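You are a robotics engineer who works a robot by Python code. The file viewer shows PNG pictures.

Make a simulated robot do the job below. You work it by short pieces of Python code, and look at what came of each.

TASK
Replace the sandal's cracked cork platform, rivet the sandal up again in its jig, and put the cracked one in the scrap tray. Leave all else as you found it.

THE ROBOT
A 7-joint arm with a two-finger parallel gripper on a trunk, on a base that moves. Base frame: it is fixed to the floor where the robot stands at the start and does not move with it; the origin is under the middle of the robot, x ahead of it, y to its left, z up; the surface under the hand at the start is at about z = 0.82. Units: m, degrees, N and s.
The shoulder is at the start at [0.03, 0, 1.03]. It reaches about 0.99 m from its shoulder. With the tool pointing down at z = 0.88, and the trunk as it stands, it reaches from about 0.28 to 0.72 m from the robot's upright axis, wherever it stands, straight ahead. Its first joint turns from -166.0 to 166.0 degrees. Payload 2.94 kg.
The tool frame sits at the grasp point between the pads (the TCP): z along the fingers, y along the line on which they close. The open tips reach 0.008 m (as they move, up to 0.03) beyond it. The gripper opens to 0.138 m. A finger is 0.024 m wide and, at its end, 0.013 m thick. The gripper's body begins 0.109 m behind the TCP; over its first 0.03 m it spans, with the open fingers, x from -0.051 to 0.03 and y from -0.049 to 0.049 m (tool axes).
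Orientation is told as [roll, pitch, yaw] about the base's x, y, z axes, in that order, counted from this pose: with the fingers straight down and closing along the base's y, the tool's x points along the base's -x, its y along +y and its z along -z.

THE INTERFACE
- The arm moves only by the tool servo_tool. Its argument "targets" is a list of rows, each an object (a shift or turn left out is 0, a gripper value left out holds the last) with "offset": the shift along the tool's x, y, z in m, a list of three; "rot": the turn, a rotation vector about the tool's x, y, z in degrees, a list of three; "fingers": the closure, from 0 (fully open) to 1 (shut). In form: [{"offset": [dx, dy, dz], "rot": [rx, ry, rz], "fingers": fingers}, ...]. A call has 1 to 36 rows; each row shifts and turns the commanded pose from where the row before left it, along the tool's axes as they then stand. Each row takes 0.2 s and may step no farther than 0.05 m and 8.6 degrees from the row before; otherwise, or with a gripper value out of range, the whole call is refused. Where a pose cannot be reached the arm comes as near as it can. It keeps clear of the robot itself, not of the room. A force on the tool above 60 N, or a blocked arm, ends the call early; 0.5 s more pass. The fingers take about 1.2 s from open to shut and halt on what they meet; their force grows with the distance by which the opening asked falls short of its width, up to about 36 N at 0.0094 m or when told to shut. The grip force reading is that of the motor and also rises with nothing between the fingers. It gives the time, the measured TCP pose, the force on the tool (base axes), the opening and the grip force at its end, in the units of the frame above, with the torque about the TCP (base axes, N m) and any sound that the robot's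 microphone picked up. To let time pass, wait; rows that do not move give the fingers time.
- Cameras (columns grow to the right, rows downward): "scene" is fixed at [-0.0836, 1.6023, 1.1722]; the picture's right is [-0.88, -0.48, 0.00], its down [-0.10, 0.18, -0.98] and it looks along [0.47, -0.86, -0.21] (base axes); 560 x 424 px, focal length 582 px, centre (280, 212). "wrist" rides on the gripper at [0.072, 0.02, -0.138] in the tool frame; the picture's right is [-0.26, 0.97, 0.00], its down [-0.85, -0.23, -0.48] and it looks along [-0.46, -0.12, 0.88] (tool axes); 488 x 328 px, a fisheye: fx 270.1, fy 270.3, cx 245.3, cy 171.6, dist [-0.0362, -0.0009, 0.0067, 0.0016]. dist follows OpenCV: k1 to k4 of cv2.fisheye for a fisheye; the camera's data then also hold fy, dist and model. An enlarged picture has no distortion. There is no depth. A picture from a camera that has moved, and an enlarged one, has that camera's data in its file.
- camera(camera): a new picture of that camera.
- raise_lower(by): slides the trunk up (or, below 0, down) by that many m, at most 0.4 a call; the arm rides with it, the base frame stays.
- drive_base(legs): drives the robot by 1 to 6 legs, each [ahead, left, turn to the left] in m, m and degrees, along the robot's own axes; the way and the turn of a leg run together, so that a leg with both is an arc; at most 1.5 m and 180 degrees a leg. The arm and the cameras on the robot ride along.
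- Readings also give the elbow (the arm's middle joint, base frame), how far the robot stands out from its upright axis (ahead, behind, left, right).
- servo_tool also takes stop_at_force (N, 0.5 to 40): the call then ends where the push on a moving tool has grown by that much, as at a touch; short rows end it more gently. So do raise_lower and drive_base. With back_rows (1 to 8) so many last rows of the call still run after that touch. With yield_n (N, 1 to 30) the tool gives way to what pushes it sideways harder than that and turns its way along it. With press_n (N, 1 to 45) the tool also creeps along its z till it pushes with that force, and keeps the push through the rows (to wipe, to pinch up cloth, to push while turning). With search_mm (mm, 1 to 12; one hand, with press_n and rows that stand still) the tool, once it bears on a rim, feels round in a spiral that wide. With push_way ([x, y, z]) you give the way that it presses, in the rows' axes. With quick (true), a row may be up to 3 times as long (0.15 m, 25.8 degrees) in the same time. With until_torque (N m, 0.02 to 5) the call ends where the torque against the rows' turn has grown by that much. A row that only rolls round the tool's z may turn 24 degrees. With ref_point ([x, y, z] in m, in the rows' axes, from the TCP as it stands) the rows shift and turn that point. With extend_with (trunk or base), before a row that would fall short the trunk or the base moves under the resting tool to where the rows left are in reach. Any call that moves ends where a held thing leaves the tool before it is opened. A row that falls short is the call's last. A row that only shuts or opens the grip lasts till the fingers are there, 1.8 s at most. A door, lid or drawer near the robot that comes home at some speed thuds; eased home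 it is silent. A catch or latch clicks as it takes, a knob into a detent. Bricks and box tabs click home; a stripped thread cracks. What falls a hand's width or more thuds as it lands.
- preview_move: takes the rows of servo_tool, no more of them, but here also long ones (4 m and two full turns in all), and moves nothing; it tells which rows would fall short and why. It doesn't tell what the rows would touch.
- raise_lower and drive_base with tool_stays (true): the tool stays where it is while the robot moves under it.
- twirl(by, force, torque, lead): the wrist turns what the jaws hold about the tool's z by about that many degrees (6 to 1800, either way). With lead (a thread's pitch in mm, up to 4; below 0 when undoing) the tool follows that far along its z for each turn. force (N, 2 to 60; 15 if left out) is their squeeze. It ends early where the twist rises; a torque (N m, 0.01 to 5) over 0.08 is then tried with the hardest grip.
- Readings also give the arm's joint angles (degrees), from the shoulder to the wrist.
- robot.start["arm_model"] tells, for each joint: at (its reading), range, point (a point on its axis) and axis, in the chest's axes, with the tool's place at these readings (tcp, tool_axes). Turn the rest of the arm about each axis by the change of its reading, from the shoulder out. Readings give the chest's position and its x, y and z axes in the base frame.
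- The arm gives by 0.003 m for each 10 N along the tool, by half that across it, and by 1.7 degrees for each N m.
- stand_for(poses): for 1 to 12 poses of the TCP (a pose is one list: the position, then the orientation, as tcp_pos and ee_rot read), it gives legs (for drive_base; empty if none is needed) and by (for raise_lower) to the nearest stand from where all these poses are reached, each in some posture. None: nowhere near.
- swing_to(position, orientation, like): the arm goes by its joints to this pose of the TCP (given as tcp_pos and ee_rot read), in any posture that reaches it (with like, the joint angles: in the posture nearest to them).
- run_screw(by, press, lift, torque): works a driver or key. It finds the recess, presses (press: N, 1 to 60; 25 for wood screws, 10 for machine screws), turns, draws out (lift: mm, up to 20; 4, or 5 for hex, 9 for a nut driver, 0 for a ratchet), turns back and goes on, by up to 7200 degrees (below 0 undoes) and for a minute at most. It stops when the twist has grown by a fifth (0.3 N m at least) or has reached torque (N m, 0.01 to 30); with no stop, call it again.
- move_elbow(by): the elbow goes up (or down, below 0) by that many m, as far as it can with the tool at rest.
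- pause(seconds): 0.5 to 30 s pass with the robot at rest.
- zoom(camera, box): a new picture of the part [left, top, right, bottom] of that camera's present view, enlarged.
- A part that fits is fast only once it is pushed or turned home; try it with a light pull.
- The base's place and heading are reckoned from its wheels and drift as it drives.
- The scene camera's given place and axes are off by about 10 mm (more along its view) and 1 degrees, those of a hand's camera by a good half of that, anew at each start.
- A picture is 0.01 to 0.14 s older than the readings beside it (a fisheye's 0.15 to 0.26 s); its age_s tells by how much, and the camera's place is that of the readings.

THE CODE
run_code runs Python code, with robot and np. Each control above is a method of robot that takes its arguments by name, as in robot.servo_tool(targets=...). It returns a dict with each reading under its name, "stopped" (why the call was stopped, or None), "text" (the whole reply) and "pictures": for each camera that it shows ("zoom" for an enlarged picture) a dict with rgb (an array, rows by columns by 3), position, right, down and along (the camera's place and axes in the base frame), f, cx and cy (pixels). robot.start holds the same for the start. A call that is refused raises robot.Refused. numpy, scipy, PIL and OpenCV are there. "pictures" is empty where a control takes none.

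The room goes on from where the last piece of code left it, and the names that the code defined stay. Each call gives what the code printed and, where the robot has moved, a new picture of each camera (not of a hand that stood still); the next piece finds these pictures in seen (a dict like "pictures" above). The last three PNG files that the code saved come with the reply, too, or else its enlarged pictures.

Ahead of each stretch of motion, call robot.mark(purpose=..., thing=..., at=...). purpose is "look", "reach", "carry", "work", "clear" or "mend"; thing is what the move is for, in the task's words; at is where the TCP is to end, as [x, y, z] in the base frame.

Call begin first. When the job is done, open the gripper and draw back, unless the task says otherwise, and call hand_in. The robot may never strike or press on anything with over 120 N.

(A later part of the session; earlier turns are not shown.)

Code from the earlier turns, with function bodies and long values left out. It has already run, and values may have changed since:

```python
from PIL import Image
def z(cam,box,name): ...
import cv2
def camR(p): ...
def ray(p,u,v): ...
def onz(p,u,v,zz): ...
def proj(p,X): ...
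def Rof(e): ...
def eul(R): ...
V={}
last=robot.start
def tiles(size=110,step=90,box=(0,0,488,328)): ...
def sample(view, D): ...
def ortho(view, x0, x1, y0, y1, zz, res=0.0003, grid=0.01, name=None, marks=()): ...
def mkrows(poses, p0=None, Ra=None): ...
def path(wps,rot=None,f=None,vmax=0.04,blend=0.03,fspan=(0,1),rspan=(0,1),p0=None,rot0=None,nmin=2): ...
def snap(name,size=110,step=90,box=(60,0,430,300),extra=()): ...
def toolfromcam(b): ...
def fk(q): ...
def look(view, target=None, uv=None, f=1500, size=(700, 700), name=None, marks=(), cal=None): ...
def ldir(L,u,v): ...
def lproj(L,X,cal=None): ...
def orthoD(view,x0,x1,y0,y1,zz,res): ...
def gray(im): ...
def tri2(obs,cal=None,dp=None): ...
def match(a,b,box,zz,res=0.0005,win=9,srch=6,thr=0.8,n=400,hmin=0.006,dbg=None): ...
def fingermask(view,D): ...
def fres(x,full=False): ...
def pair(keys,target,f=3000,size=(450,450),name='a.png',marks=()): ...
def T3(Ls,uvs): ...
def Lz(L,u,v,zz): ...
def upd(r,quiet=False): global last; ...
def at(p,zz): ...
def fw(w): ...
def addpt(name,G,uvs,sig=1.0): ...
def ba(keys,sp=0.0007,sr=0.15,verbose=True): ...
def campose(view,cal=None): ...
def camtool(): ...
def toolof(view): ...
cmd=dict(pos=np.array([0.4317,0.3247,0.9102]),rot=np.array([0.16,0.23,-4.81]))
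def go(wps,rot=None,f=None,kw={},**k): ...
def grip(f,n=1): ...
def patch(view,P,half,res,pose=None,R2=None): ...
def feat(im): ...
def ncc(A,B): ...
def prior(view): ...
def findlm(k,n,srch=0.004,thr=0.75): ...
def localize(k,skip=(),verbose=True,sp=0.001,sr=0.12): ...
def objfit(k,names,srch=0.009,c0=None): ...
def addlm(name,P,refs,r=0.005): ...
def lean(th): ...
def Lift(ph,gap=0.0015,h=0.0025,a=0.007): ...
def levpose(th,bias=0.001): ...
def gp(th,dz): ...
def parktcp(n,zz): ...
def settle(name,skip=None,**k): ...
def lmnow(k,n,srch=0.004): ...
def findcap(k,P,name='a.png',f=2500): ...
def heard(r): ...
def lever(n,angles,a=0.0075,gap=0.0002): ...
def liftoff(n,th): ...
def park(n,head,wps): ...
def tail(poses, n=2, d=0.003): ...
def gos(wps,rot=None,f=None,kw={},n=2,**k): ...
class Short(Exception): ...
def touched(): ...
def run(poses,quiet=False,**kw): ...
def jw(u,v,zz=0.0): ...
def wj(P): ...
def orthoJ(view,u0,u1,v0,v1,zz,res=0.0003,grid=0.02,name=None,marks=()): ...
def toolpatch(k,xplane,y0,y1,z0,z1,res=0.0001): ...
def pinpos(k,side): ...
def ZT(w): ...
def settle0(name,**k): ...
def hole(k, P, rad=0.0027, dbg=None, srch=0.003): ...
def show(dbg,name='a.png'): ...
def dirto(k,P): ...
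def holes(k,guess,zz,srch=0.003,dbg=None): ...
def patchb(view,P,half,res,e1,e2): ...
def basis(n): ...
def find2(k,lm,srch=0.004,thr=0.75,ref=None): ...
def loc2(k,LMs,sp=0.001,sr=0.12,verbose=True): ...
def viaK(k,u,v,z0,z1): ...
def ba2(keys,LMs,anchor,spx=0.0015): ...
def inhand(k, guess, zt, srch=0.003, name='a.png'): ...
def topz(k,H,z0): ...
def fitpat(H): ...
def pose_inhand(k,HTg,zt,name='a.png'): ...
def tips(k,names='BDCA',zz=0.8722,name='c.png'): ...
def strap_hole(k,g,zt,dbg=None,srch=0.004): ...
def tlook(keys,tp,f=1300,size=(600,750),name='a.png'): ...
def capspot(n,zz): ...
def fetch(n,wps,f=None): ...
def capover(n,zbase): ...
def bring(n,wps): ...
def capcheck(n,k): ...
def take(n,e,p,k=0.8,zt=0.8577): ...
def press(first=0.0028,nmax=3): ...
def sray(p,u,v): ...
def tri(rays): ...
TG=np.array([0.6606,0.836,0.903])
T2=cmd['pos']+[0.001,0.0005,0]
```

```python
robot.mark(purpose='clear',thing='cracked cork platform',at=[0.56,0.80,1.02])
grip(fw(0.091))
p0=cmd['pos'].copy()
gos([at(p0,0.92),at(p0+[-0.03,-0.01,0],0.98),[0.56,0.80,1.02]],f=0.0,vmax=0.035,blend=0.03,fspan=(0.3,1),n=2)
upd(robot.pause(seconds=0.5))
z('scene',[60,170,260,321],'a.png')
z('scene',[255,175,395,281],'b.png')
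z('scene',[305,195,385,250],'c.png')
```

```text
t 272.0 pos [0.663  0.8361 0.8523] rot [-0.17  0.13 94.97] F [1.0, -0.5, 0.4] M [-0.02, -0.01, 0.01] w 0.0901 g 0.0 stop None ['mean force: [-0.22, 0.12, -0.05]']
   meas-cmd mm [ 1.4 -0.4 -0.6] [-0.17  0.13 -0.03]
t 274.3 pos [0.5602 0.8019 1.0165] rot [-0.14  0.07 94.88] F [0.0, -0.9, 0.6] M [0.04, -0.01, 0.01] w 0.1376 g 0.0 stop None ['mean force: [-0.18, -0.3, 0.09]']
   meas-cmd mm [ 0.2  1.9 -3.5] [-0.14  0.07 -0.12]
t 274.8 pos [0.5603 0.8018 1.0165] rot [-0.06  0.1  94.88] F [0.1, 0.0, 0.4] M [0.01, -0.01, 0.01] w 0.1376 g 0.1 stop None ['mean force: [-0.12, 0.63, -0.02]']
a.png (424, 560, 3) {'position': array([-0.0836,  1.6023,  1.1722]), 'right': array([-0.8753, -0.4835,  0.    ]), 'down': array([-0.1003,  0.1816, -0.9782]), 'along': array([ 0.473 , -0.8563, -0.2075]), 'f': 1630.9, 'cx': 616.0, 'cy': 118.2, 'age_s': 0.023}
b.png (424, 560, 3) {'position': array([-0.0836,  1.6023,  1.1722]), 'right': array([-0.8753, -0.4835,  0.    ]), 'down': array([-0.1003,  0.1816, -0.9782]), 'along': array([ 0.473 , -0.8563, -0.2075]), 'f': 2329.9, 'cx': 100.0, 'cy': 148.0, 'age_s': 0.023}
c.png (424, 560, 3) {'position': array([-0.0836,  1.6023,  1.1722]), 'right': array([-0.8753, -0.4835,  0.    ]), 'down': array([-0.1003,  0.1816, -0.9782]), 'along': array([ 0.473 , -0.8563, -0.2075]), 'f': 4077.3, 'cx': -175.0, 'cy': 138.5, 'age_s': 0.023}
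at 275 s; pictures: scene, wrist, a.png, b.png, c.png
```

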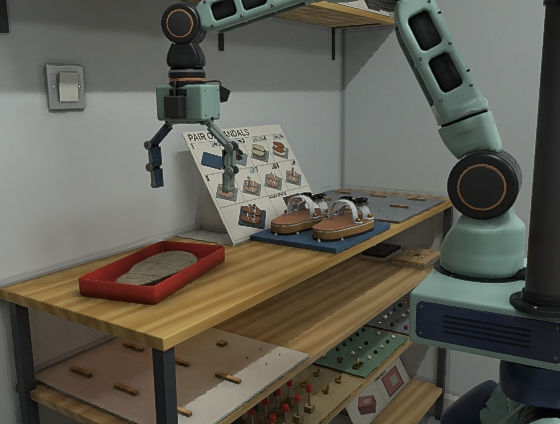

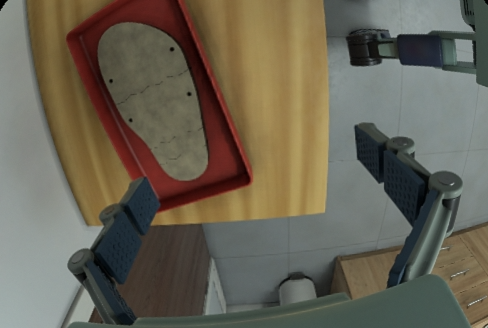

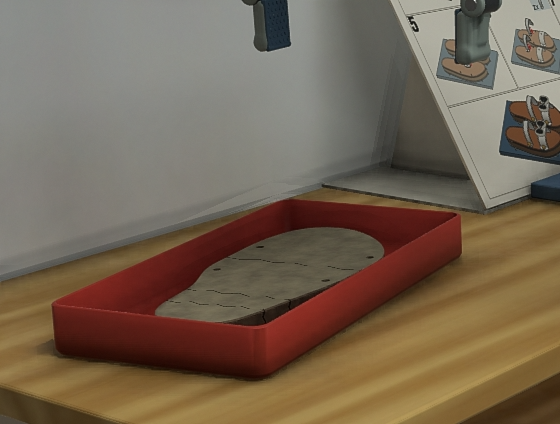

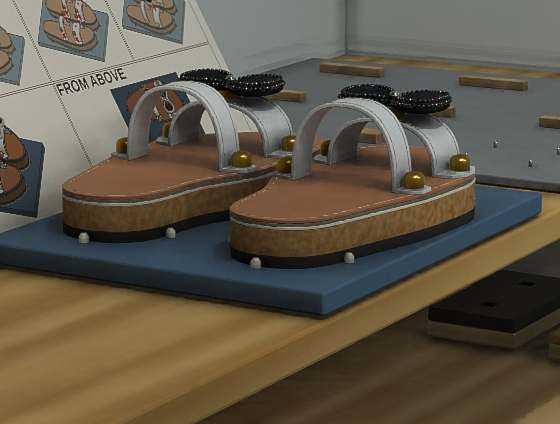

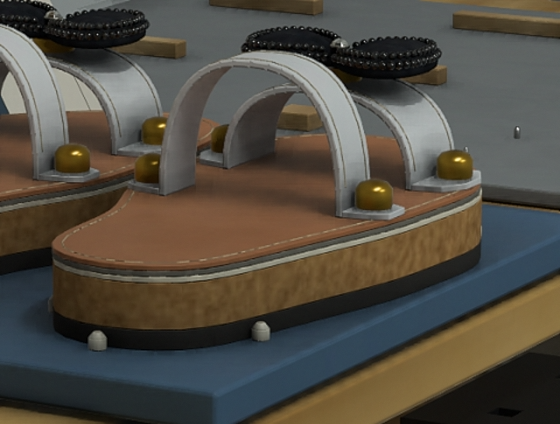

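```python
a=robot.start['pictures']['scene']['rgb'];b=robot.camera(camera='scene')['pictures']['scene']['rgb']
f=lambda im:cv2.resize(im[110:330,60:470],None,fx=2.4,fy=2.4,interpolation=cv2.INTER_CUBIC)
Image.fromarray(np.vstack([f(a),f(b)])).save('a.png')
d=np.abs(cv2.GaussianBlur(a,(0,0),1).astype(int)-cv2.GaussianBlur(b,(0,0),1)).max(2)
Image.fromarray(cv2.resize(np.clip(d*5,0,255).astype(np.uint8),None,fx=1.6,fy=1.6)).save('b.png')
```

```text
at 275 s; pictures: a.png, b.png
```

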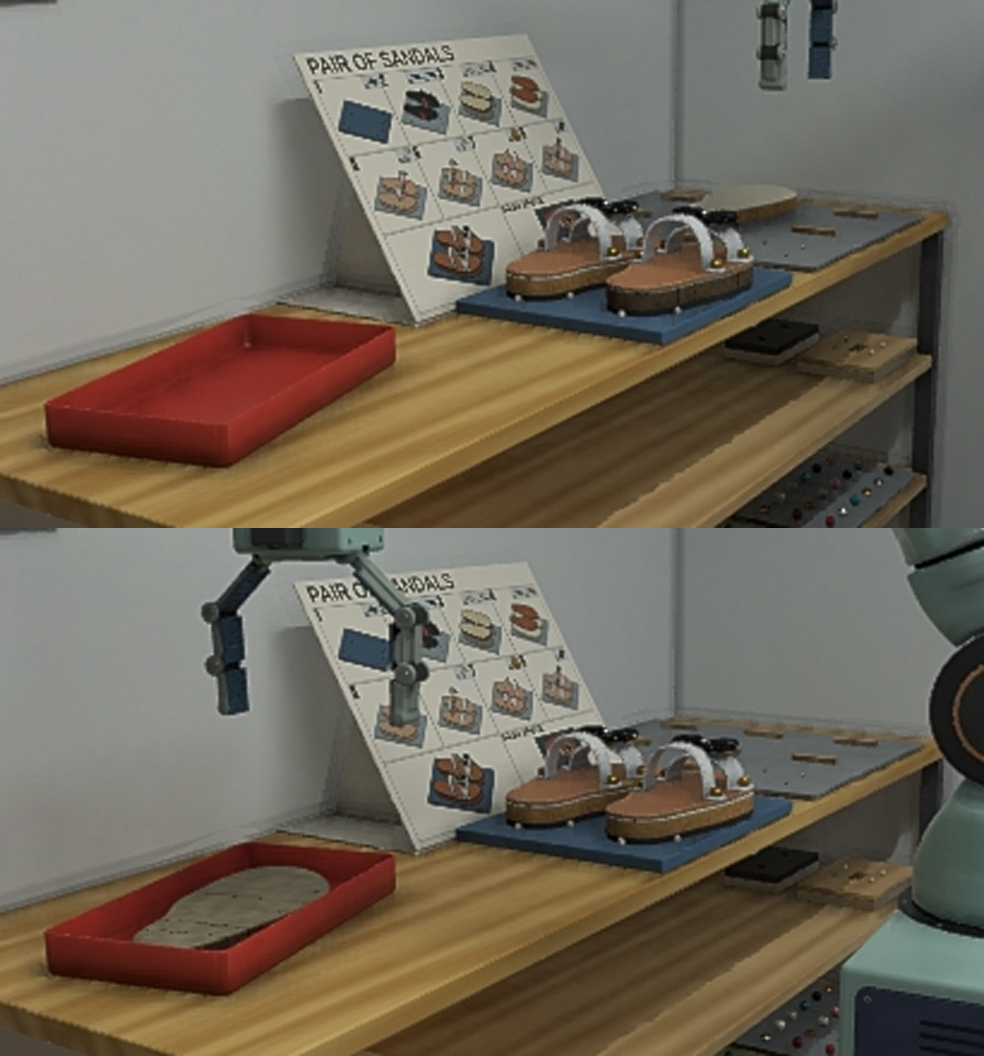

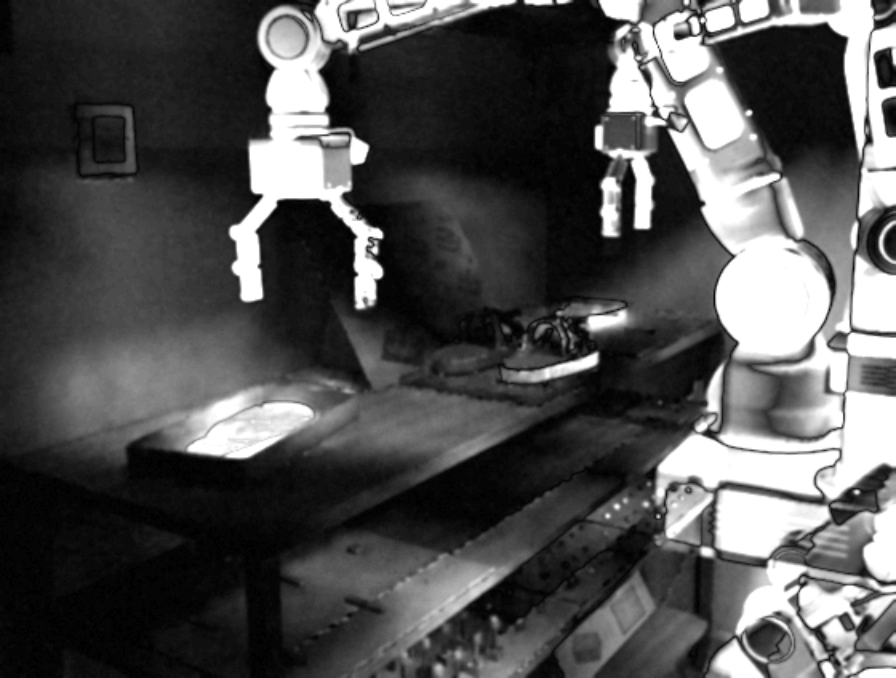

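Request:
hand_in()

```text
Handed in.
```

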